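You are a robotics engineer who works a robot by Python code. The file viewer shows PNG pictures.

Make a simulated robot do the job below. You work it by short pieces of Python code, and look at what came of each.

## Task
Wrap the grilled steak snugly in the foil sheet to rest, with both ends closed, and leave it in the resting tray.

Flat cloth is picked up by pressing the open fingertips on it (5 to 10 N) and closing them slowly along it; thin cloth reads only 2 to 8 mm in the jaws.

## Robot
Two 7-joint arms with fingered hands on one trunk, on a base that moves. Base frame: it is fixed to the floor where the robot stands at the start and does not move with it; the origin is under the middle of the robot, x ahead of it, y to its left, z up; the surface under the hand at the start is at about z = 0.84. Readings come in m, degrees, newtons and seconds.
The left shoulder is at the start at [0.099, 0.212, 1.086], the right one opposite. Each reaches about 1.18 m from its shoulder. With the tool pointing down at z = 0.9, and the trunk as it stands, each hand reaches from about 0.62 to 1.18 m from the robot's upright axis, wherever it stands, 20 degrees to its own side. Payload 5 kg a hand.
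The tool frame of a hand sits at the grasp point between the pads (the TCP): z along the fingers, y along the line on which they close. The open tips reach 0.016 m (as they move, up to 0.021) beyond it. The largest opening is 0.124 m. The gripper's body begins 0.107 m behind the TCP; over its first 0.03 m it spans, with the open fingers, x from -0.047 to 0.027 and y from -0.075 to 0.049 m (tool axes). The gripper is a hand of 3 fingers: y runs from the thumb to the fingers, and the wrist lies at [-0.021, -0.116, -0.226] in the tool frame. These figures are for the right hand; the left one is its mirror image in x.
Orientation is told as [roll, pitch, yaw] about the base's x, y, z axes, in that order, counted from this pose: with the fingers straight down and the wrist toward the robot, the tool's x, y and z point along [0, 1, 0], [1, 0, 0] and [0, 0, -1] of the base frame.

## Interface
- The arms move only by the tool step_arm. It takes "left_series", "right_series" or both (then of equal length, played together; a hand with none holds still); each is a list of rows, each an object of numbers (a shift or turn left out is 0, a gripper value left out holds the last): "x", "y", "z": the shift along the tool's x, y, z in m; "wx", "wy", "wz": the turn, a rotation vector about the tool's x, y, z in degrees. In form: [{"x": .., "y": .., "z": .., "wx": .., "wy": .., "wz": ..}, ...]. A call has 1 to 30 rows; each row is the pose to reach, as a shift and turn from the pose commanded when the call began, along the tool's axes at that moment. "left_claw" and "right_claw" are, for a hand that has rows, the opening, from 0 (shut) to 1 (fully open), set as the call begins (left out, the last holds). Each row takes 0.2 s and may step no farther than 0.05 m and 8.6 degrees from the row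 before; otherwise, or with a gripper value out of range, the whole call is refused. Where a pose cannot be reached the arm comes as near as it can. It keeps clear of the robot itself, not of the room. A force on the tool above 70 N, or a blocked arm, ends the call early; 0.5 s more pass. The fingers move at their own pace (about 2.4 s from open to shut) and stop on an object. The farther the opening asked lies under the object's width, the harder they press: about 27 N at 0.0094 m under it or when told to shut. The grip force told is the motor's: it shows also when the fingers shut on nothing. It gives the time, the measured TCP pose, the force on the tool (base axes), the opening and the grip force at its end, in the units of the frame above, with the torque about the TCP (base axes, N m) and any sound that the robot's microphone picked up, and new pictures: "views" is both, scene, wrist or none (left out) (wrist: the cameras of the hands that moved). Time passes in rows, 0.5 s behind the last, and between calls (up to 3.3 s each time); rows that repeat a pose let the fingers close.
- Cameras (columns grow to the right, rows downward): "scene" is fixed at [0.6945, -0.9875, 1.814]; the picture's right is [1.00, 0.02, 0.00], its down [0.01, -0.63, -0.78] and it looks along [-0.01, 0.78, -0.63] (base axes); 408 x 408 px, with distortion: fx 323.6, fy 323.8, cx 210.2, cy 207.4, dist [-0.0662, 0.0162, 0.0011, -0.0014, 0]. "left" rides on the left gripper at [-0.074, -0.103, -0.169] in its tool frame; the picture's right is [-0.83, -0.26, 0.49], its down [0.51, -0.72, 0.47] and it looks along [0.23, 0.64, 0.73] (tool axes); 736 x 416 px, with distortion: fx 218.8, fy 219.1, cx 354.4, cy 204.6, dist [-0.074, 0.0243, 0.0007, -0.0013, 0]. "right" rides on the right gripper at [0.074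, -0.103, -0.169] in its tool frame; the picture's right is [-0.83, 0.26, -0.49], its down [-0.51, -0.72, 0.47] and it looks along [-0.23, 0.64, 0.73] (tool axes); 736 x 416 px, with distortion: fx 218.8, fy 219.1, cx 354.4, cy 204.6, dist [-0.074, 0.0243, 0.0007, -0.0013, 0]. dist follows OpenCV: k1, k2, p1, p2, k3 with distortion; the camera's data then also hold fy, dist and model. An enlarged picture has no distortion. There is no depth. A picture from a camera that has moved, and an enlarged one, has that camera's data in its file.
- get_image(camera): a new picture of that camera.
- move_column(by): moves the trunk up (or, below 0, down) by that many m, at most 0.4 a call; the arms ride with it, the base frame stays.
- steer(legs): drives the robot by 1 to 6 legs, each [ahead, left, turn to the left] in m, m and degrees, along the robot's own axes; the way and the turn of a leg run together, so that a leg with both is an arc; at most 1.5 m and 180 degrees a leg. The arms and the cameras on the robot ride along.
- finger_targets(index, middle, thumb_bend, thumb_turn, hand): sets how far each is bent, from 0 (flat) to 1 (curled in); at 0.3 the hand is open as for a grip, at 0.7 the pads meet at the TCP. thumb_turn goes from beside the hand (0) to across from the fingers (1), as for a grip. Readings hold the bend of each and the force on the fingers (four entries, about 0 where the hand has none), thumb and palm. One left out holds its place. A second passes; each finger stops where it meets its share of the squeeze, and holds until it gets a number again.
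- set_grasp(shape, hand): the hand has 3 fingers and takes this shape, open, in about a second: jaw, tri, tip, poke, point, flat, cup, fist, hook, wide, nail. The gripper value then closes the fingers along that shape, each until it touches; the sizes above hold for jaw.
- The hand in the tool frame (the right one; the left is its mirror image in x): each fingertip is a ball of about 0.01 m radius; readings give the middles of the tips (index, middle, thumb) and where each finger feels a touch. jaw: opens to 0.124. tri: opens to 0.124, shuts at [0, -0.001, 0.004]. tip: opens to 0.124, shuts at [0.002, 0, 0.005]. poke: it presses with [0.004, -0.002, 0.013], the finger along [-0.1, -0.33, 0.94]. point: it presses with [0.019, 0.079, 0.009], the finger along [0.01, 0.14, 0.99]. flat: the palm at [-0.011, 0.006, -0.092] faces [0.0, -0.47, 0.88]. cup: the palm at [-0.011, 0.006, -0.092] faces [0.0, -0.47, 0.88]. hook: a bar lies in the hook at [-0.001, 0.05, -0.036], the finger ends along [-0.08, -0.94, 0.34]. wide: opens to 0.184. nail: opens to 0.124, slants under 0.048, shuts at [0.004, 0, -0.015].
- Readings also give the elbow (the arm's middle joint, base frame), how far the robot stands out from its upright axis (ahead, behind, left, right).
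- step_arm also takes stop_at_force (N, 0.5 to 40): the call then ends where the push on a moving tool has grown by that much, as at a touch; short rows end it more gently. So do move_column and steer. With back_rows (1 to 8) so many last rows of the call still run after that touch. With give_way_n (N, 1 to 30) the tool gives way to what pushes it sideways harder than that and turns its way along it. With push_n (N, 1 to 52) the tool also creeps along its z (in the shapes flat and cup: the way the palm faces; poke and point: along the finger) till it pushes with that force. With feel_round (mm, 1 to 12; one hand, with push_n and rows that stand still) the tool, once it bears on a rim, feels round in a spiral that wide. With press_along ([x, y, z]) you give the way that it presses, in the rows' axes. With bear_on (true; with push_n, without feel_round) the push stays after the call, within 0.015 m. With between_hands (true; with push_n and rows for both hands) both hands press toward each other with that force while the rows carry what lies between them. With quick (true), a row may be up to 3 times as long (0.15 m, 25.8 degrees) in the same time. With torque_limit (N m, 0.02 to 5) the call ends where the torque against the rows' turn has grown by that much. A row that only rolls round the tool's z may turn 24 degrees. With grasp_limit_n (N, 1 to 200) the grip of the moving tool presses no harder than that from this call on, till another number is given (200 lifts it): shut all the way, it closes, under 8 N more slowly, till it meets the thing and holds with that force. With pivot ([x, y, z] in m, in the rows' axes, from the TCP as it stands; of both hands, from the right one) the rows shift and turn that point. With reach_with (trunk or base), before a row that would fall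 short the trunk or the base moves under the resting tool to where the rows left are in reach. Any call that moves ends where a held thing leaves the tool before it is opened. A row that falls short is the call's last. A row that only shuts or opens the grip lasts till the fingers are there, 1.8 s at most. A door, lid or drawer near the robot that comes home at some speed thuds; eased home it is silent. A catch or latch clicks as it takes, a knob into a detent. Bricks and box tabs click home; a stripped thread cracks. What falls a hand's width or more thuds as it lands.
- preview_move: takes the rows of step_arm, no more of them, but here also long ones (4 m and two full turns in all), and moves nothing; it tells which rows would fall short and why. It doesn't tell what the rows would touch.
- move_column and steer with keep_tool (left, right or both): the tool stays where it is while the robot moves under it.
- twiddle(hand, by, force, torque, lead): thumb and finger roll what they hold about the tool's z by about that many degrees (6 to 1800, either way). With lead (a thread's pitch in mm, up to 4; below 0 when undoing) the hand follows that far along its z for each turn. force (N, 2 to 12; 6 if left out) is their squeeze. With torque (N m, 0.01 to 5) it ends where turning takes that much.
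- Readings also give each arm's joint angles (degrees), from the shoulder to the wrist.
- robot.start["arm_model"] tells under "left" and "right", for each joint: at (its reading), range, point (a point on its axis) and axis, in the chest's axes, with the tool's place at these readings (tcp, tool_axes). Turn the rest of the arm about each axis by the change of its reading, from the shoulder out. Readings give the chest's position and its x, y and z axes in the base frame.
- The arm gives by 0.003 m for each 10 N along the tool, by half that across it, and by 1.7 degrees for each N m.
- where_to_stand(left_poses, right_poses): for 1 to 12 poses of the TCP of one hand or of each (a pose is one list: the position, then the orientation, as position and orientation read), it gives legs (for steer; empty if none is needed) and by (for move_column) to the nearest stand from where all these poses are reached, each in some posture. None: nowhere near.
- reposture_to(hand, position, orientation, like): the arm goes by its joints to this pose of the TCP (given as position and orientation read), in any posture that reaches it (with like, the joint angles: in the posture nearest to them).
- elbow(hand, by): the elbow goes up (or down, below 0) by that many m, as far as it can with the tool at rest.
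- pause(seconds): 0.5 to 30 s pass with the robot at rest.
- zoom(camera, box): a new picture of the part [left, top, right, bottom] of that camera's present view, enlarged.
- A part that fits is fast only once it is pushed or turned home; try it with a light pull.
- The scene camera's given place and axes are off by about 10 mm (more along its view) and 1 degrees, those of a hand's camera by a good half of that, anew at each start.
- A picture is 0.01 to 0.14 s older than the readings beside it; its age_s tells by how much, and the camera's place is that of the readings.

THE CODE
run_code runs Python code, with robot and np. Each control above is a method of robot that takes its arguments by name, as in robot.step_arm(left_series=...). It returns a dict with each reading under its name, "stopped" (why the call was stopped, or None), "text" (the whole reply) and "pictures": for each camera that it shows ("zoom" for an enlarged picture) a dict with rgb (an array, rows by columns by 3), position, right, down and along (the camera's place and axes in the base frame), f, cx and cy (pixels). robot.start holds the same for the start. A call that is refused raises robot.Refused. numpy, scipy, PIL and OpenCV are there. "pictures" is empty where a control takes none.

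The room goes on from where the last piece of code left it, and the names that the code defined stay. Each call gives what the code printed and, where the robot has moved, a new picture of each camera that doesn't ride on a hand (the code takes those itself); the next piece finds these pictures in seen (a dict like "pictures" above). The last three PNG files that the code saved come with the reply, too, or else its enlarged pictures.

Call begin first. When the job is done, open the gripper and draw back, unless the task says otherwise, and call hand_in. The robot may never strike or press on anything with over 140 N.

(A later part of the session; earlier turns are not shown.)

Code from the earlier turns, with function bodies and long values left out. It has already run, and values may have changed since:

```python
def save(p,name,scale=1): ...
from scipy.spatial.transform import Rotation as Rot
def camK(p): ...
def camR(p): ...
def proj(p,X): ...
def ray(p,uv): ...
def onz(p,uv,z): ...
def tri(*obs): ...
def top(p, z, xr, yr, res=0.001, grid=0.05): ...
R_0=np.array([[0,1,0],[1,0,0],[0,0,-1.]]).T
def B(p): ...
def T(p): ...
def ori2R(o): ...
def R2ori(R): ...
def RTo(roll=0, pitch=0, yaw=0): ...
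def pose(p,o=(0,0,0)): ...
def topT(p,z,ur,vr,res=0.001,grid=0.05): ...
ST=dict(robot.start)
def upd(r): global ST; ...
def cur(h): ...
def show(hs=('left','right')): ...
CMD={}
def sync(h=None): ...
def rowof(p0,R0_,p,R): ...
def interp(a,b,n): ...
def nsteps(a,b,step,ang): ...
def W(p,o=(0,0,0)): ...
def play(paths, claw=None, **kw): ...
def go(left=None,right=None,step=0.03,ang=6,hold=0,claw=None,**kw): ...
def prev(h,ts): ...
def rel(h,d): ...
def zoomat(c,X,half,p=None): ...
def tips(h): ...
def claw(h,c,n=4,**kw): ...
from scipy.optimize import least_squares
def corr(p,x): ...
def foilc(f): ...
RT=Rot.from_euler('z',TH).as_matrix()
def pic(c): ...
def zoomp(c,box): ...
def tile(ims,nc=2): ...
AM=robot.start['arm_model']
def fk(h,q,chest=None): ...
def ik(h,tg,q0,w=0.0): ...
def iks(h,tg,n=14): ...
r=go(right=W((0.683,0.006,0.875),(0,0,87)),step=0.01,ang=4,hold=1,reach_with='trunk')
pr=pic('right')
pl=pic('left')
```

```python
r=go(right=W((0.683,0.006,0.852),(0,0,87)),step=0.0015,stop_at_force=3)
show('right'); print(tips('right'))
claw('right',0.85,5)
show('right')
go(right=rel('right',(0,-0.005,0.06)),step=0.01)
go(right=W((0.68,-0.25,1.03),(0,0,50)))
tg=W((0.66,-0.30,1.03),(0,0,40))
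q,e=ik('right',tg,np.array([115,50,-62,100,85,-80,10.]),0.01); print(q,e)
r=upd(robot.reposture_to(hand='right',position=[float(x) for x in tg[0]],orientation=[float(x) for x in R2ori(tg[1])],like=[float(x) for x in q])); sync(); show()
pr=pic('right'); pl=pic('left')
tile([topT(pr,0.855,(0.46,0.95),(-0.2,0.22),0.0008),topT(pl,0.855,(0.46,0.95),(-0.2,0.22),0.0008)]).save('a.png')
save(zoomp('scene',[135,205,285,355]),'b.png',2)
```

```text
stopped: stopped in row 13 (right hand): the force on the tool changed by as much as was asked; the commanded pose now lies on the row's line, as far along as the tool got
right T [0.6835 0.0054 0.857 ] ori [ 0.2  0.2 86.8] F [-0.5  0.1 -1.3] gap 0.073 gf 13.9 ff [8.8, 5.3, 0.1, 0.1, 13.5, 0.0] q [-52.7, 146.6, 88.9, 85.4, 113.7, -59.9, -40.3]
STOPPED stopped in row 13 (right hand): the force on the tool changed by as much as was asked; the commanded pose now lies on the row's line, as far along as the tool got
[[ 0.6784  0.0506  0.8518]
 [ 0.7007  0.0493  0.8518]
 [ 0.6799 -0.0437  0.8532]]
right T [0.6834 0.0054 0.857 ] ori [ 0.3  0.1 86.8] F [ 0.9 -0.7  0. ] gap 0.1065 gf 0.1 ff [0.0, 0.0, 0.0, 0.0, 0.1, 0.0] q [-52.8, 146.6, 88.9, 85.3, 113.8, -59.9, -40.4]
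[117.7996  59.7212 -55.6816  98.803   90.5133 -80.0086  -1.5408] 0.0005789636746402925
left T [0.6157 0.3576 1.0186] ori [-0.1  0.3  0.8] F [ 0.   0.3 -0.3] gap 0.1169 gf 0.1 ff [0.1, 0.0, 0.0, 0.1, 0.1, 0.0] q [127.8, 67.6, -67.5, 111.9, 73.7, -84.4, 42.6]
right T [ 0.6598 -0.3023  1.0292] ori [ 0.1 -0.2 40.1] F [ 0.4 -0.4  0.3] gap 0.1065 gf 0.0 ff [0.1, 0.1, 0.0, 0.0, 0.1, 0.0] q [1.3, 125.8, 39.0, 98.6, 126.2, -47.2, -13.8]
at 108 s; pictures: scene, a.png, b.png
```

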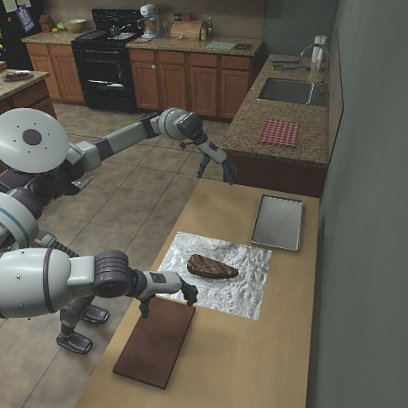

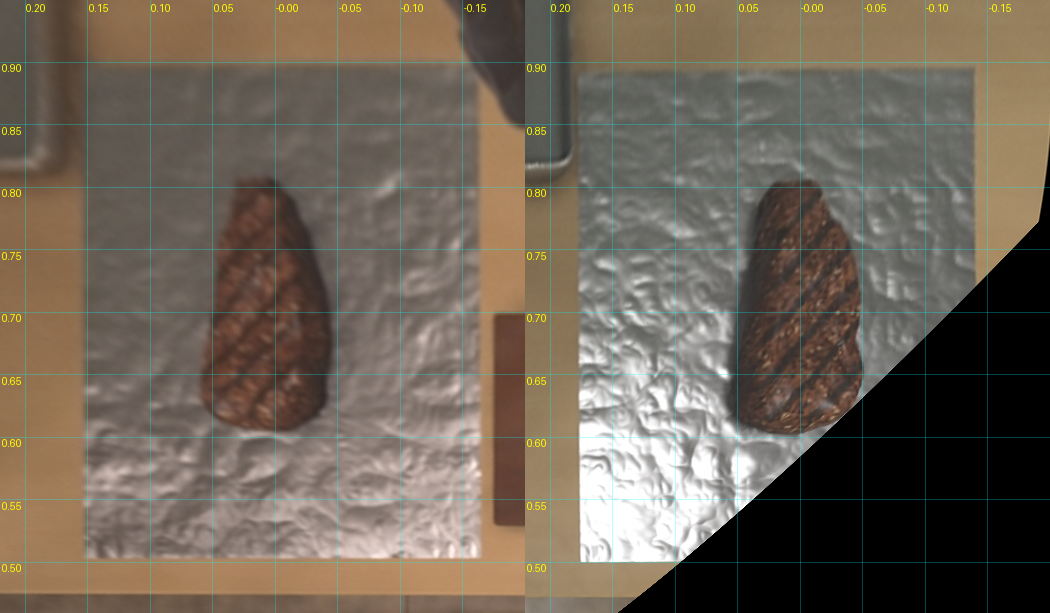

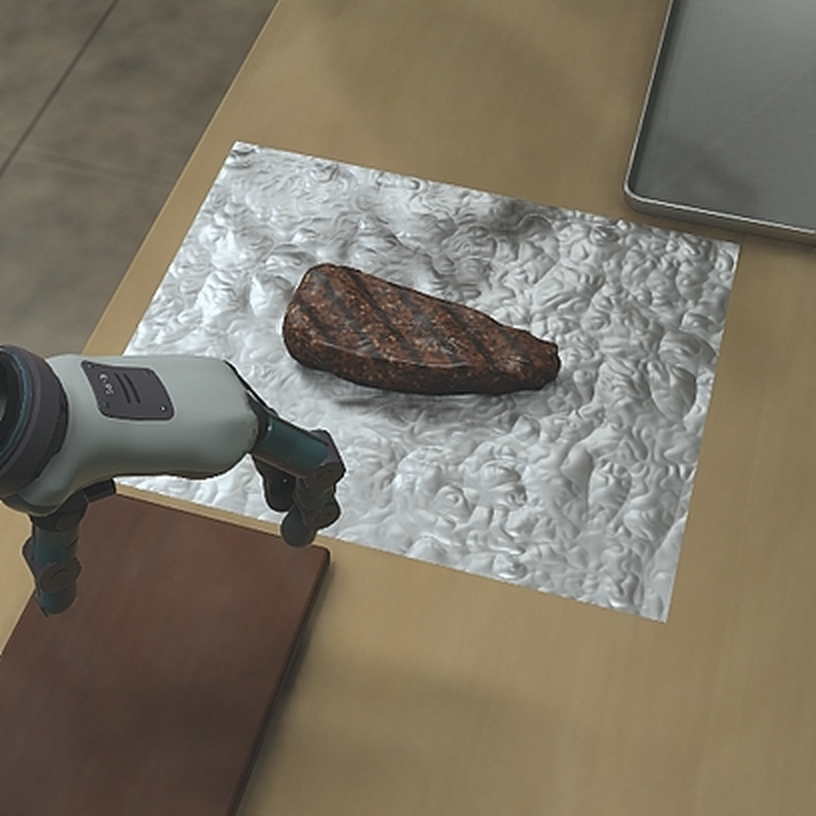

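```python
print(r['text'][-300:])
go(right=W((0.50,-0.50,1.08),(0,0,0)))
show('right'); print(T(ST['right_elbow']))
sol=iks('right',CMD['right'],24)
```

```text
right_elbow: [0.025, -0.6149, 1.2867]
trunk travel left (down, up): [-0.265, 0.299]
robot x, y, heading: [-0.1155, 0.0314, -14.7]
stands out: [0.867, 0.3, 0.73, 0.682]
chest position: [-0.0326, 0.0065, 1.076]
chest axes: [[0.7707, -0.1995, -0.6051], [0.2506, 0.9681, 0.0], [0.5858, -0.1516, 0.7961]]
right T [ 0.499  -0.4986  1.0824] ori [-0.  -0.2  0. ] F [-0.3  0.3 -0.5] gap 0.1065 gf 0.1 ff [0.0, 0.0, 0.0, 0.0, 0.1, 0.1] q [56.3, 102.4, 4.1, 114.7, 94.5, -72.3, 27.0]
[-0.0083 -0.6801  1.173 ]
   [139. -17.  70. 115. 108. 110.  90.] elbow [ 0.44 -0.1   1.17] margin 5
   [ 136.  -16.   67.  115.  -70. -113.  -88.] elbow [ 0.45 -0.11  1.15] margin 2
   [136. -16.  66. 115. 111. 113.  92.] elbow [ 0.45 -0.11  1.15] margin 2
   [ 135.  -15.   65.  115.  -69. -115.  -88.] elbow [ 0.45 -0.12  1.14] margin 0
   [  83.   61.    6.  115. -112.  115. -159.] elbow [ 0.18 -0.63  0.93] margin 0
   [  81.   69.    2.  115.   74. -107.   24.] elbow [ 0.13 -0.66  0.97] margin 8
   [-22.  92.  91. 115.  87. -85.  27.] elbow [ 0.04 -0.69  1.09] margin 29
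   [-31.  92. 100. 115.  87. -86.  27.] elbow [ 0.04 -0.69  1.09] margin 29
   [ -37.   92.  106.  115.  -93.   86. -153.] elbow [ 0.04 -0.69  1.09] margin 19
   [-43.  92. 112. 115.  87. -86.  27.] elbow [ 0.04 -0.69  1.09] margin 23
   [  12.   92.   56.  115.  -92.   84. -153.] elbow [ 0.03 -0.69  1.1 ] margin 19
   [ 17.  93.  51. 115.  88. -84.  27.] elbow [ 0.03 -0.69  1.1 ] margin 29
   [ 34.  94.  32. 115.  89. -82.  27.] elbow [ 0.02 -0.69  1.11] margin 29
   [ 44.  95.  21. 115.  90. -80.  27.] elbow [ 0.02 -0.69  1.12] margin 29
   [  56.  113.   -4.  115.  -78.   61. -155.] elbow [-0.03 -0.65  1.25] margin 17
   [ 53. 126. -10. 115. 113. -47.  20.] elbow [-0.05 -0.6   1.34] margin 21
at 112 s; pictures: scene
```

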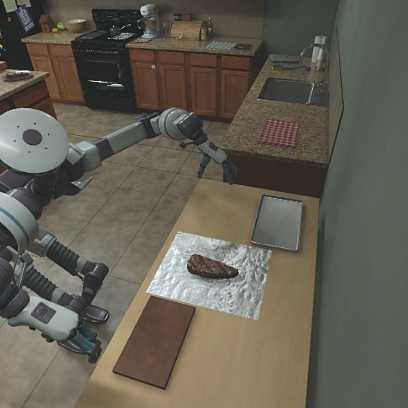

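```python
r=upd(robot.elbow(hand='right',by=-0.18)); show('right'); print(T(ST['right_elbow']))
sync()
go(right=W((0.66,-0.30,1.03),(0,0,40)))
show('right'); print(T(ST['right_elbow']))
print(prev('right',[W((0.705,-0.13,0.86),(0,0,90)),W((0.705,0.05,0.90),(0,0,90))]))
print(prev('left',[W((0.705,0.15,0.86),(0,0,-90)),W((0.705,-0.04,0.90),(0,0,-90))]))
```

```text
right T [ 0.4989 -0.4989  1.0824] ori [-0.3  0.   0. ] F [0.5 0.1 0.8] gap 0.1065 gf 0.1 ff [0.0, 0.0, 0.0, 0.0, 0.1, 0.0] q [30.4, 93.5, 37.5, 114.3, 88.9, -83.3, 27.0]
[ 0.0272 -0.6877  1.1076]
right T [ 0.6615 -0.2984  1.0299] ori [ 0.3  0.4 39.8] F [ 0.2 -0.   0.1] gap 0.1065 gf 0.1 ff [0.0, 0.0, 0.0, 0.0, 0.0, 0.1] q [-2.7, 123.5, 46.3, 98.2, 121.4, -51.2, -10.4]
[ 0.1944 -0.5956  1.2619]
right hand would fall short: row 2 (row 2: joint 2 at its end (1 is at the shoulder); short by 0.071 m and 0.0 degrees; another posture of the arm reaches the last pose; with reach_with the robot looks for a place from which the rows are in reach)
right fingertips at the last pose, as now bent (base frame): [[0.703, -0.073, 0.895], [0.726, -0.08, 0.895], [0.679, -0.197, 0.896]]
every row is in reach
left fingertips at the last pose, as now bent (base frame): [[0.642, -0.289, 0.896], [0.666, -0.297, 0.895], [0.689, -0.153, 0.898]]
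at 121 s; pictures: scene
```

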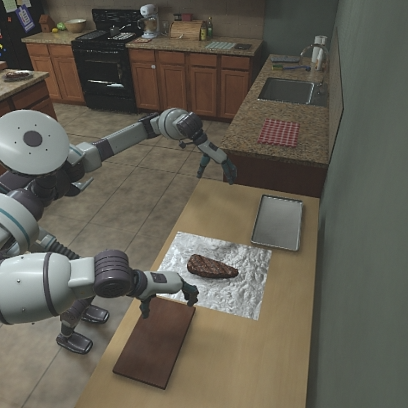

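```python
go(right=W((0.50,-0.50,1.08),(0,0,0)))
show('right')
tg=W((0.54,-0.48,1.04),(0,0,0))
q,e=ik('right',tg,np.array([90,68,-15,112,72,-100,28.]),0.01); print(q,e)
try:
    r=upd(robot.reposture_to(hand='right',position=[float(x) for x in tg[0]],orientation=[float(x) for x in R2ori(tg[1])],like=[float(x) for x in q])); sync(); show()
except robot.Refused as ex: print(ex)
```

```text
right T [ 0.5017 -0.4962  1.08  ] ori [ 0.6 -0.1  0. ] F [ 1.  -0.1 -0.8] gap 0.1065 gf 0.2 ff [0.0, 0.0, 0.0, 0.0, 0.0, 0.0] q [32.1, 93.4, 35.4, 114.4, 89.2, -82.5, 27.5]
[ 84.5723  73.0404 -10.5943 113.6354  74.2427 -96.735   26.3353] 0.0007736596444432121
left T [0.6158 0.3574 1.0189] ori [-0.2  0.4  0.8] F [-0.6 -0.2  0. ] gap 0.1169 gf 0.0 ff [0.1, 0.0, 0.1, 0.0, 0.0, 0.0] q [129.1, 67.7, -68.2, 111.8, 74.1, -84.6, 42.6]
right T [ 0.5396 -0.481   1.0399] ori [ 0.1  0.4 -0.3] F [ 0.7  0.6 -0.6] gap 0.1065 gf 0.1 ff [0.0, 0.0, 0.1, 0.0, 0.0, 0.0] q [-67.3, 96.3, 133.0, 113.6, 81.7, -84.8, 29.0]
at 130 s; pictures: scene
```

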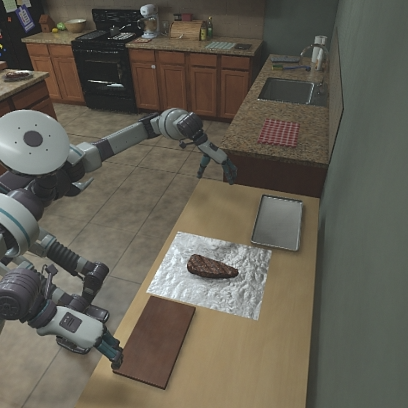

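```python
print(r['text'][:120])
r=upd(robot.elbow(hand='right',by=0.12)); show('right'); sync()
go(right=W((0.50,-0.50,1.08),(0,0,0))); show('right')
q=np.array(ST['right_joint angles']); q2=q.copy(); q2[1]=78
p,R,e=fk('right',q2); print(T(p),Rot.from_matrix(RT.T@R@R_0.T).as_euler('xyz',degrees=True),T(e))
```

```text
time: 130.2
left_position: [0.688, 0.1834, 1.0189]
left_orientation: [-0.2, 0.4, -14.4]
left_wrist_force: [-0.6, 0.0, 0.
right T [ 0.5388 -0.4809  1.0399] ori [0.1 0.  0.1] F [-0.4 -0.6  0. ] gap 0.1065 gf 0.0 ff [0.0, 0.1, 0.0, 0.0, 0.0, 0.0] q [38.5, 103.4, 16.1, 113.7, 91.8, -67.0, 29.8]
right T [ 0.5009 -0.4964  1.0795] ori [ 0.2 -0.3  0.2] F [ 0.3 -0.6 -0.4] gap 0.1065 gf 0.0 ff [0.0, 0.0, 0.0, 0.0, 0.1, 0.0] q [50.0, 96.8, 15.1, 114.4, 91.5, -78.6, 27.1]
[ 0.5197 -0.4532  0.9929] [18.539  -0.6942  4.1506] [ 0.0465 -0.6816  0.9776]
at 138 s; pictures: scene
```

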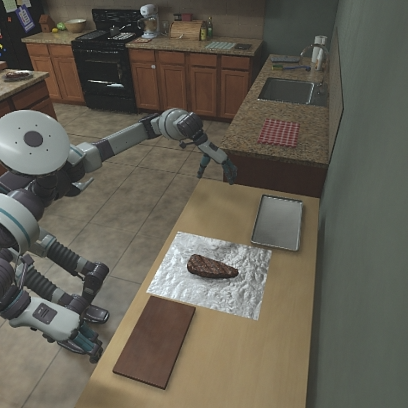

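```python
tg=CMD['right']
for du in (0,-0.01,-0.02,-0.03,-0.04):
    t=(tg[0]+B((du,0,0)),tg[1])
    rg=np.array(AM['right']['range'])
    def f(z):
        q=np.r_[60,90,z]; p,R,e=fk('right',q); return np.r_[(p-t[0])*1000,Rot.from_matrix(R.T@t[1]).as_rotvec()*200]
    s=least_squares(f,[10,114,88,-86,27]); print(du,s.fun[:3],s.x)
```

```text
0 [-5.1975 -0.9096 -3.0265] [  9.7575 115.6771  87.3333 -83.6868  26.6771]
-0.01 [-2.6293 -0.4891 -1.5658] [ 10.4196 116.0765  87.7033 -85.3706  26.8893]
-0.02 [-0.1187 -0.0234 -0.0723] [ 11.083  116.4896  88.0735 -87.0416  27.1218]
-0.03 [2.3375 0.4897 1.4546] [ 11.7486 116.917   88.4449 -88.6994  27.375 ]
-0.04 [4.7423 1.053  3.0154] [ 12.417  117.3595  88.8185 -90.3435  27.6492]
at 138 s; pictures: none, as the robot has not moved
```

```python
go(right=rel('right',(-0.022,0,0)),hold=1); show('right')
for i in range(2):
    r=upd(robot.elbow(hand='right',by=-0.1)); show('right'); print(T(ST['right_elbow']))
sync()
```

```text
right T [ 0.4787 -0.4978  1.0805] ori [0.1 0.1 0.2] F [-0.3  0.1 -1. ] gap 0.1066 gf 0.0 ff [0.0, 0.1, 0.1, 0.1, 0.0, 0.0] q [55.8, 90.0, 15.4, 116.6, 88.2, -87.1, 27.2]
right T [ 0.4787 -0.498   1.0805] ori [0.1 0.1 0.1] F [-0.8 -0.6 -0.4] gap 0.1066 gf 0.2 ff [0.0, 0.1, 0.0, 0.1, 0.0, 0.0] q [55.8, 90.0, 15.4, 116.6, 88.2, -87.1, 27.2]
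[ 0.0204 -0.6914  1.0791]
right T [ 0.4787 -0.498   1.0805] ori [0.1 0.1 0.2] F [ 0.2 -0.3  0.6] gap 0.1066 gf 0.1 ff [0.1, 0.0, 0.0, 0.1, 0.0, 0.0] q [55.8, 90.0, 15.4, 116.6, 88.2, -87.1, 27.2]
[ 0.0204 -0.6914  1.0791]
at 143 s; pictures: scene
```

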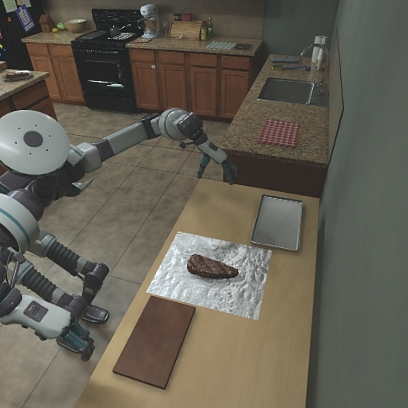

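```python
print(r['text'][-200:])
go(right=rel('right',(-0.03,0,0)),hold=0); show('right')
r=upd(robot.elbow(hand='right',by=-0.1)); show('right'); print(T(ST['right_elbow'])); sync()
```

```text
ding: [-0.1155, 0.0314, -14.7]
stands out: [0.837, 0.3, 0.729, 0.767]
chest position: [-0.0305, 0.0079, 1.0711]
chest axes: [[0.7676, -0.1987, -0.6094], [0.2506, 0.9681, 0.0], [0.59, -0.1527, 0.7929]]
right T [ 0.4488 -0.498   1.0785] ori [ 0.2 -0.3  0.2] F [-0.2  0.1 -0.1] gap 0.1066 gf 0.1 ff [0.0, 0.1, 0.0, 0.1, 0.1, 0.0] q [54.6, 81.1, 23.9, 120.1, 84.4, -97.3, 27.0]
right T [ 0.4493 -0.4994  1.0787] ori [0.1 0.  0.2] F [0.7 0.3 0.3] gap 0.1066 gf 0.1 ff [0.1, 0.0, 0.0, 0.0, 0.0, 0.1] q [75.1, 65.8, 15.2, 119.8, 74.9, -114.9, 23.7]
[ 0.1352 -0.6504  0.9314]
at 148 s; pictures: scene
```

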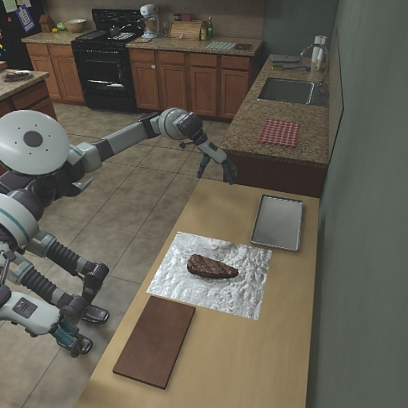

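```python
go(right=[W((0.55,-0.35,1.03),(0,0,10)),W((0.66,-0.30,1.03),(0,0,40))])
show('right'); print(T(ST['right_elbow']))
print(prev('right',[W((0.705,-0.13,0.86),(0,0,90)),W((0.705,0.05,0.90),(0,0,90))]))
print(prev('right',[W((0.60,-0.13,0.96),(0,0,90)),W((0.60,0.14,0.86),(0,0,90)),W((0.60,-0.05,0.90),(0,0,90))]))
print(prev('left',[W((0.81,0.14,0.86),(0,0,-90)),W((0.81,-0.05,0.90),(0,0,-90))]))
```

```text
right T [ 0.6611 -0.3019  1.0311] ori [-0.1 -0.2 39.7] F [-0.1 -0.   0.3] gap 0.1066 gf 0.1 ff [0.0, 0.0, 0.0, 0.1, 0.1, 0.0] q [103.8, 48.3, -28.0, 98.4, 78.4, -97.2, -2.5]
[ 0.306  -0.5532  0.9524]
every row is in reach
right fingertips at the last pose, as now bent (base frame): [[0.704, -0.077, 0.894], [0.727, -0.082, 0.894], [0.679, -0.2, 0.896]]
every row is in reach
right fingertips at the last pose, as now bent (base frame): [[0.576, -0.145, 0.895], [0.599, -0.15, 0.895], [0.551, -0.269, 0.896]]
every row is in reach
left fingertips at the last pose, as now bent (base frame): [[0.742, -0.327, 0.895], [0.766, -0.334, 0.894], [0.789, -0.19, 0.897]]
at 153 s; pictures: scene
```

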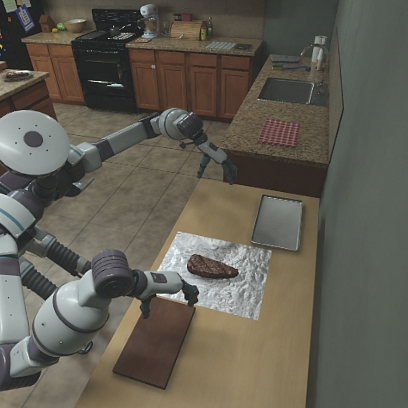

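```python
go(left=[W((0.68,0.22,0.95),(0,0,-60)),W((0.702,0.137,0.875),(0,0,-90))],right=[W((0.70,-0.2,1.0),(0,0,55)),W((0.78,-0.12,0.98),(0,0,70))],claw={'left':0.25},hold=2)
show(); print(tips('left'))
go(left=W((0.702,0.137,0.85),(0,0,-90)),step=0.002,stop_at_force=2)
play({'left':[CMD['left']]*6},push_n=6)
show('left'); print(tips('left'))
save(pic('left'),'l.png',1.5); pr=pic('right'); save(zoomat('right',(0.70,0.13,0.85),70,pr),'r.png',1.5)
```

```text
left T [0.7015 0.1366 0.875 ] ori [ -0.1   0.  -89.8] F [-0.4 -0.   0.6] gap 0.03 gf 0.0 ff [0.0, 0.1, 0.0, 0.0, 0.0, 0.0] q [116.2, 39.3, -67.0, 81.7, 107.4, -80.2, -50.1]
right T [ 0.7815 -0.1199  0.9795] ori [-0.2  0.1 69.4] F [-0.1  0.2  0.8] gap 0.1066 gf 0.0 ff [0.0, 0.1, 0.0, 0.1, 0.0, 0.1] q [111.7, 25.5, -38.2, 71.6, 79.6, -94.7, -32.0]
[[0.6924 0.1118 0.8703]
 [0.7168 0.1111 0.8698]
 [0.7009 0.1627 0.8703]]
stopped: stopped in row 11 (left hand): the force on the tool changed by as much as was asked; the commanded pose now lies on the row's line, as far along as the tool got
left T [0.7028 0.1369 0.8568] ori [  0.    0.  -89.8] F [0.8 0.4 7.1] gap 0.031 gf 0.1 ff [1.4, 0.1, 0.0, 0.0, 5.5, 0.0] q [114.8, 39.2, -66.9, 81.5, 106.4, -79.5, -50.9]
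[[0.6948 0.1122 0.852 ]
 [0.7181 0.1113 0.8516]
 [0.7025 0.1639 0.8523]]
at 164 s; pictures: scene, l.png, r.png
```

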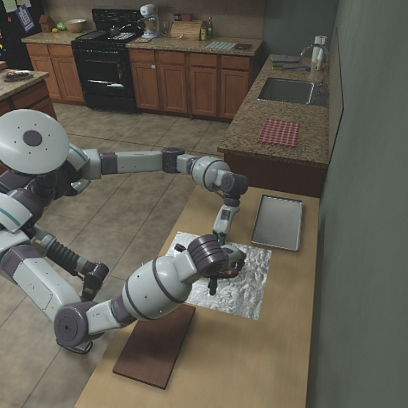

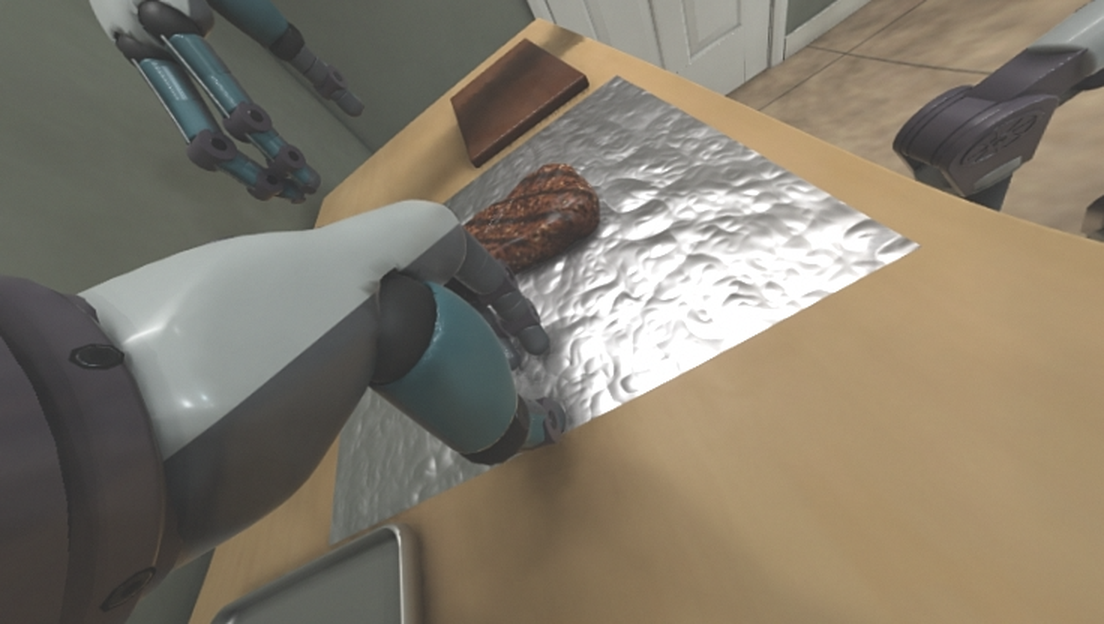

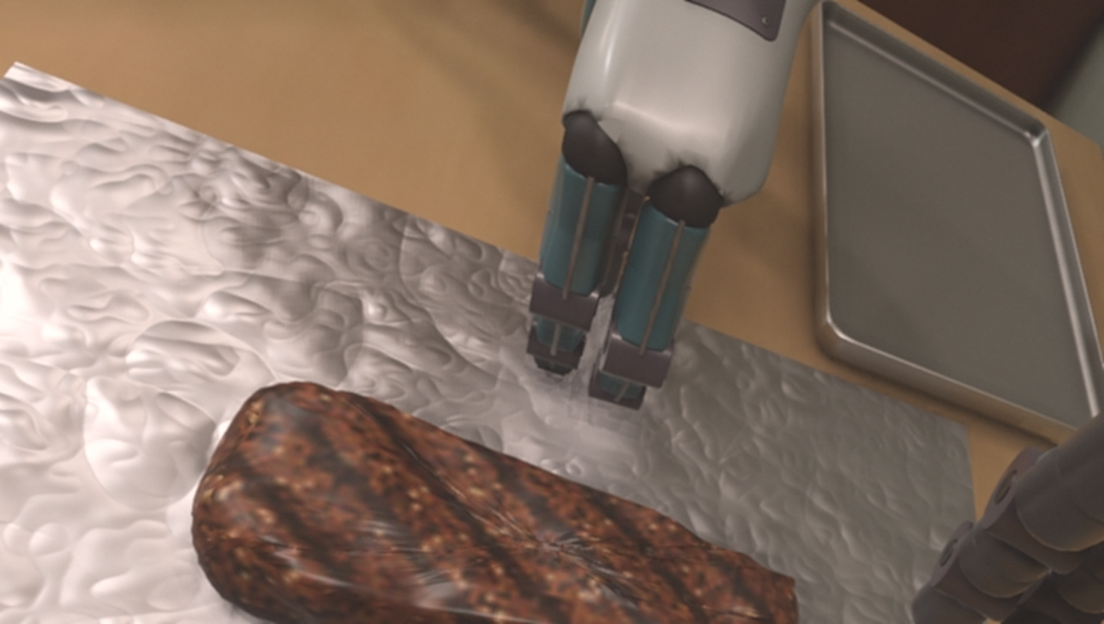

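```python
go(right=[W((0.65,-0.15,0.98),(0,0,50)),W((0.55,-0.04,0.93),(0,0,25))])
for c in (0.17,0.09):
    p,R=CMD['left']
    play({'left':interp(CMD['left'],rel('left',(0,-0.005,0)),2)+[rel('left',(0,-0.005,0))]*2},claw=c,push_n=6,grasp_limit_n=10)
    show('left'); print(tips('left'))
save(pic('left'),'l.png',1.5); pr=pic('right'); save(pr,'a.png',1.5); save(zoomat('right',(0.70,0.13,0.85),70,pr),'r.png',1.5)
```

```text
left T [0.7018 0.1311 0.8543] ori [  0.   -0.2 -89.9] F [ 0.2 -1.1  3.9] gap 0.0189 gf 3.6 ff [2.6, 0.1, 0.1, 0.0, 0.2, 0.0] q [114.5, 38.9, -66.8, 81.6, 106.3, -79.1, -50.7]
[[0.6934 0.1171 0.8513]
 [0.7164 0.1127 0.8495]
 [0.7008 0.1443 0.8531]]
left T [0.7024 0.1266 0.8538] ori [ -0.1  -0.2 -89.8] F [ 0.4 -0.1  5.5] gap 0.0128 gf 8.1 ff [1.2, 0.1, 0.0, 0.0, 3.3, 0.1] q [114.5, 38.5, -66.8, 81.6, 106.1, -79.0, -50.3]
[[0.6953 0.1165 0.851 ]
 [0.7168 0.1151 0.852 ]
 [0.7018 0.1349 0.8538]]
at 170 s; pictures: scene, l.png, a.png, r.png
```

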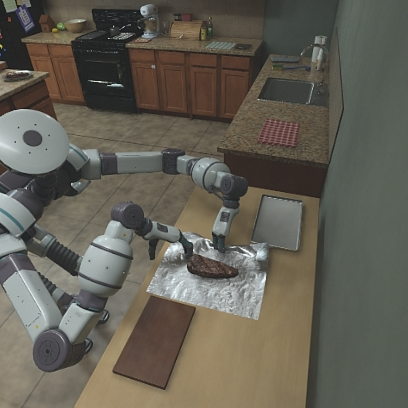

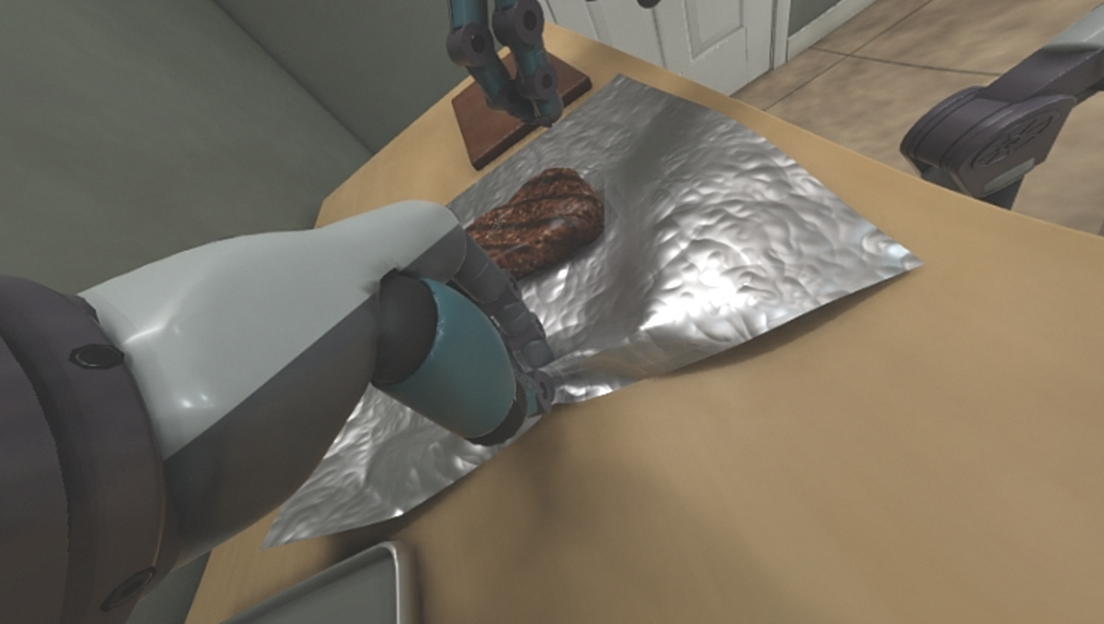

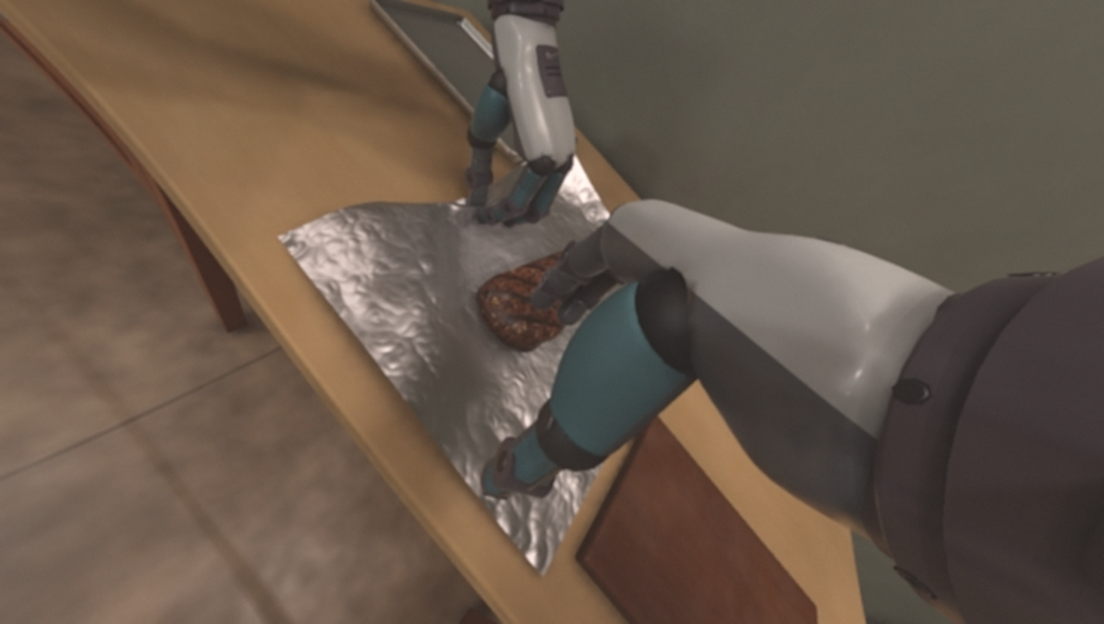

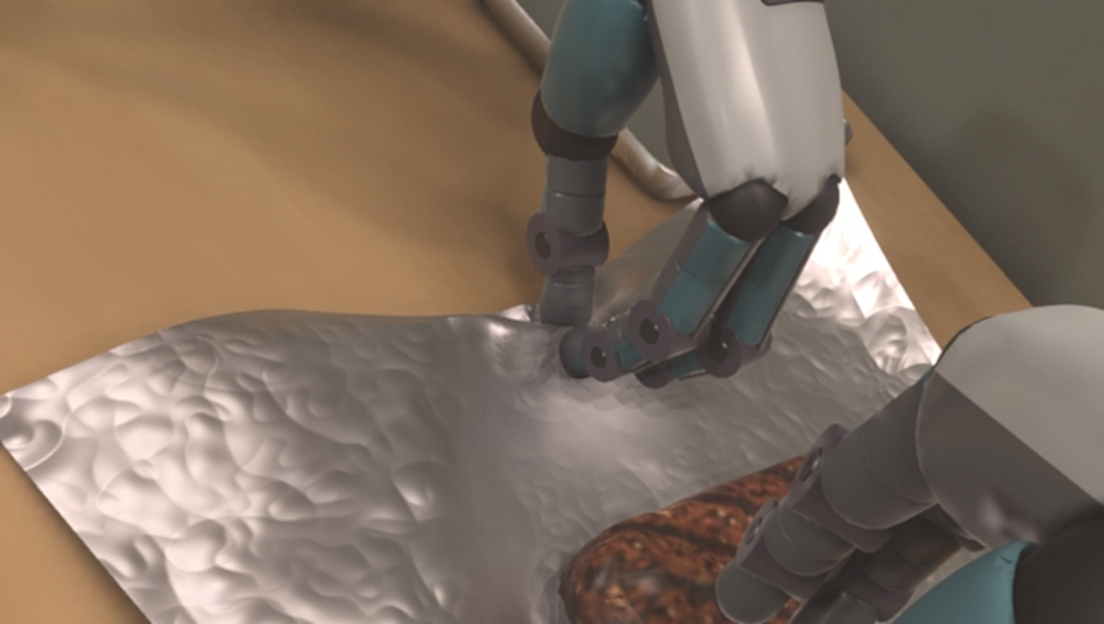

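```python
save(zoomp('left',[290,200,470,302]),'a.png',1.3)
play({'left':[CMD['left']]*6},claw=0.0,push_n=4,grasp_limit_n=12)
show('left'); print(tips('left'))
go(left=[W((0.7024,0.125,0.865),(0,0,-90)),W((0.7024,0.118,0.885),(0,0,-90))],step=0.004,hold=2)
show('left')
save(pic('left'),'l.png',1.5); pr=pic('right');  save(zoomat('right',(0.70,0.11,0.86),80,pr),'r.png',1.5)
```

```text
left T [0.7039 0.1265 0.8549] ori [ -0.1  -0.1 -89.7] F [-0.6 -0.7  4.6] gap 0.004 gf 11.9 ff [1.8, 0.0, 0.0, 0.0, 0.1, 0.0] q [114.5, 38.4, -66.7, 81.6, 106.1, -79.2, -50.2]
[[0.6959 0.1178 0.8513]
 [0.7196 0.1197 0.8523]
 [0.703  0.1346 0.853 ]]
left T [0.7033 0.1183 0.8826] ori [  0.    0.  -90.2] F [-0.  -0.2 -0.1] gap 0.0036 gf 12.0 ff [0.1, 0.0, 0.0, 0.0, 0.0, 0.0] q [116.2, 37.4, -65.8, 81.3, 106.4, -81.1, -48.9]
at 175 s; pictures: scene, a.png, l.png, r.png
```

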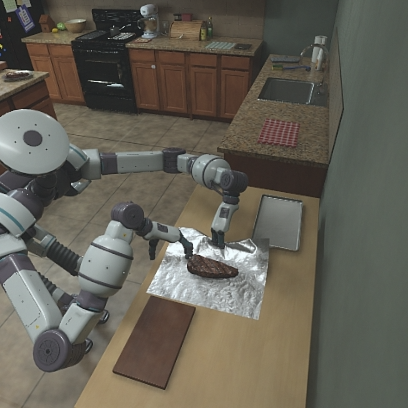

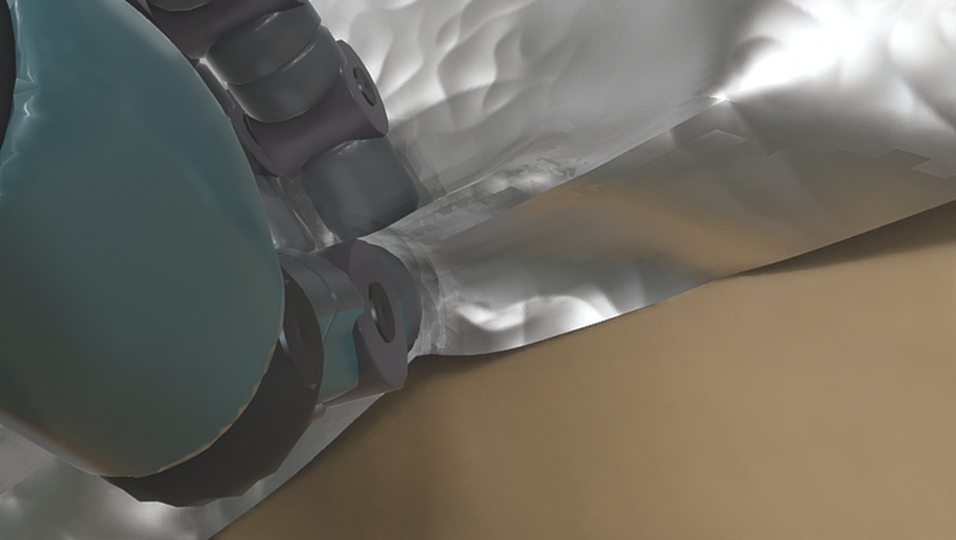

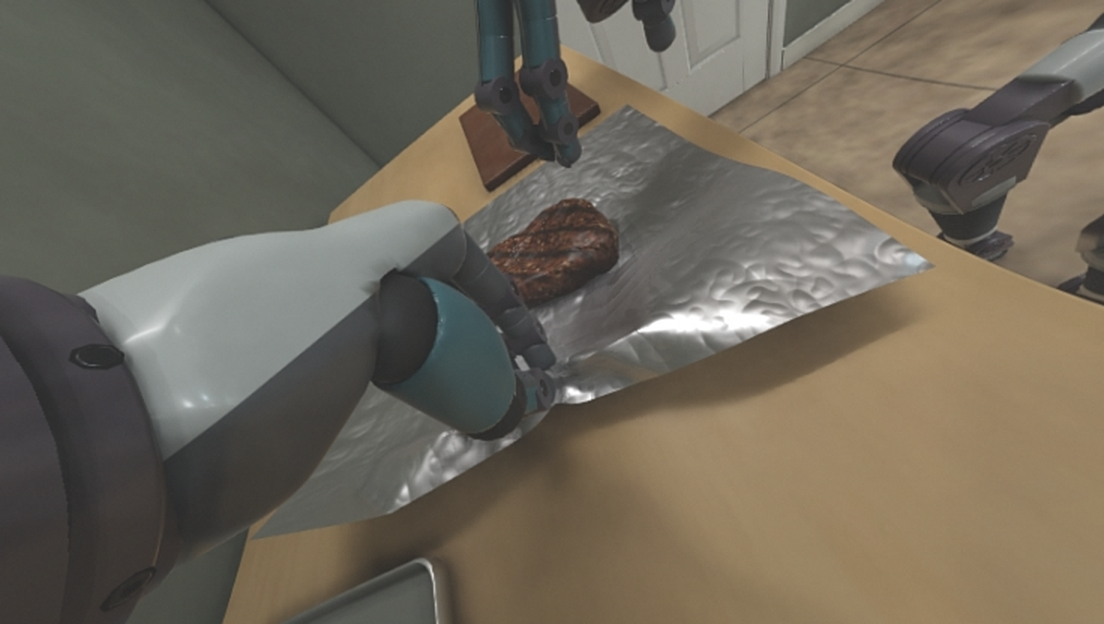

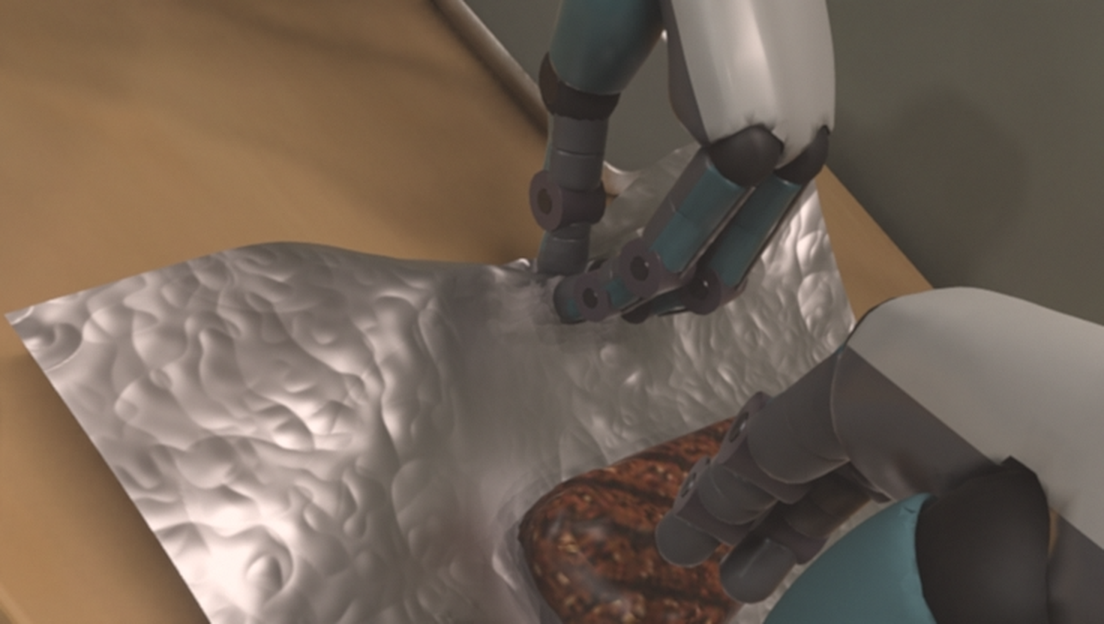

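```python
def arcL(a,r=0.075): return W((0.7024,0.047+r*np.cos(np.radians(a)),0.843+0.012+r*np.sin(np.radians(a))),(0,0,-90))
go(left=[arcL(a) for a in (35,45,55,65,72)],step=0.005,hold=2)
show('left')
pr=pic('right'); a1=zoomat('right',(0.68,0.08,0.87),100,pr); s1=zoomp('scene',[135,195,285,345])
claw('left',0.2,4)
pr=pic('right'); a2=zoomat('right',(0.68,0.08,0.87),100,pr); s2=zoomp('scene',[135,195,285,345])
tile([a1,s1,a2,s2]).save('a.png')
save(pic('left'),'l.png',1.5)
```

```text
left T [0.7007 0.0702 0.924 ] ori [  0.    0.  -90.2] F [-0.3  0.6  0.1] gap 0.0036 gf 12.1 ff [0.0, 0.1, 0.0, 0.1, 0.1, 0.0] q [119.7, 33.4, -66.2, 80.8, 106.4, -81.6, -44.2]
at 180 s; pictures: scene, a.png, l.png
```

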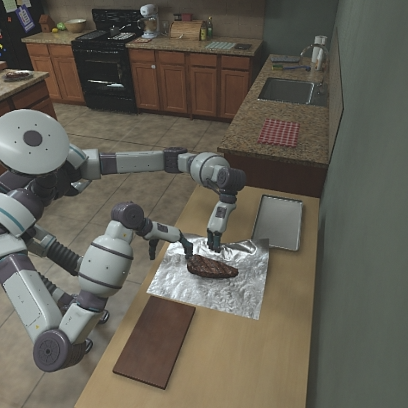

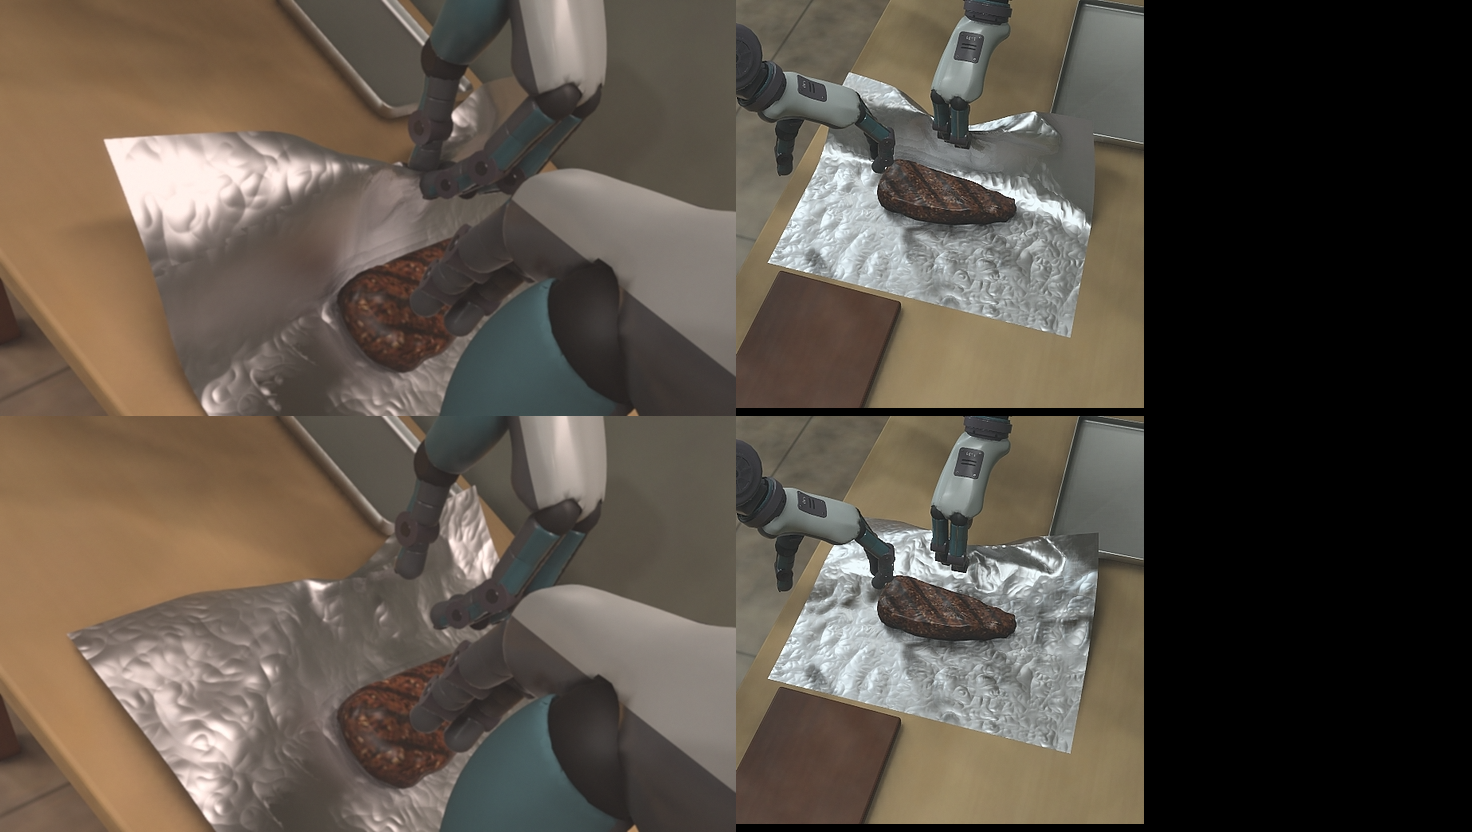

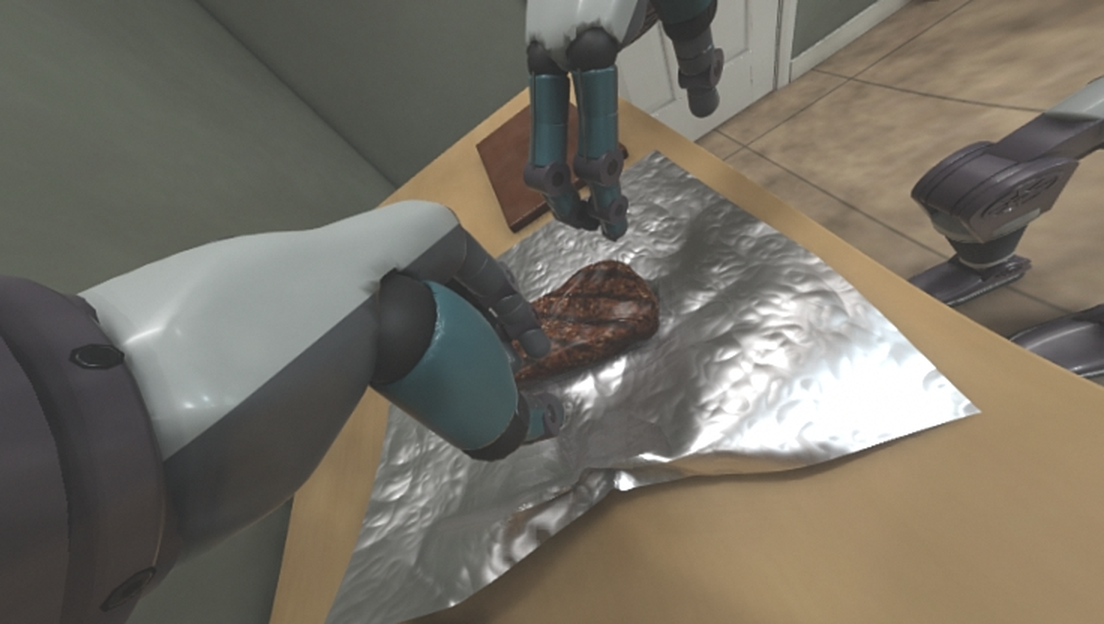

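```python
go(left=W((0.72,0.27,0.93),(0,0,-80)),right=W((0.50,-0.06,0.93),(0,0,25)))
pl=pic('left'); pr=pic('right')
za=zoomat('left',(0.70,0.13,0.85),110,pl); zb=zoomat('right',(0.70,0.11,0.85),90,pr); zs=zoomp('scene',[150,205,280,335])
save(za,'a.png',1.5); save(zb,'b.png',1.5); save(zs,'c.png',2)
```

```text
at 183 s; pictures: scene, a.png, b.png, c.png
```

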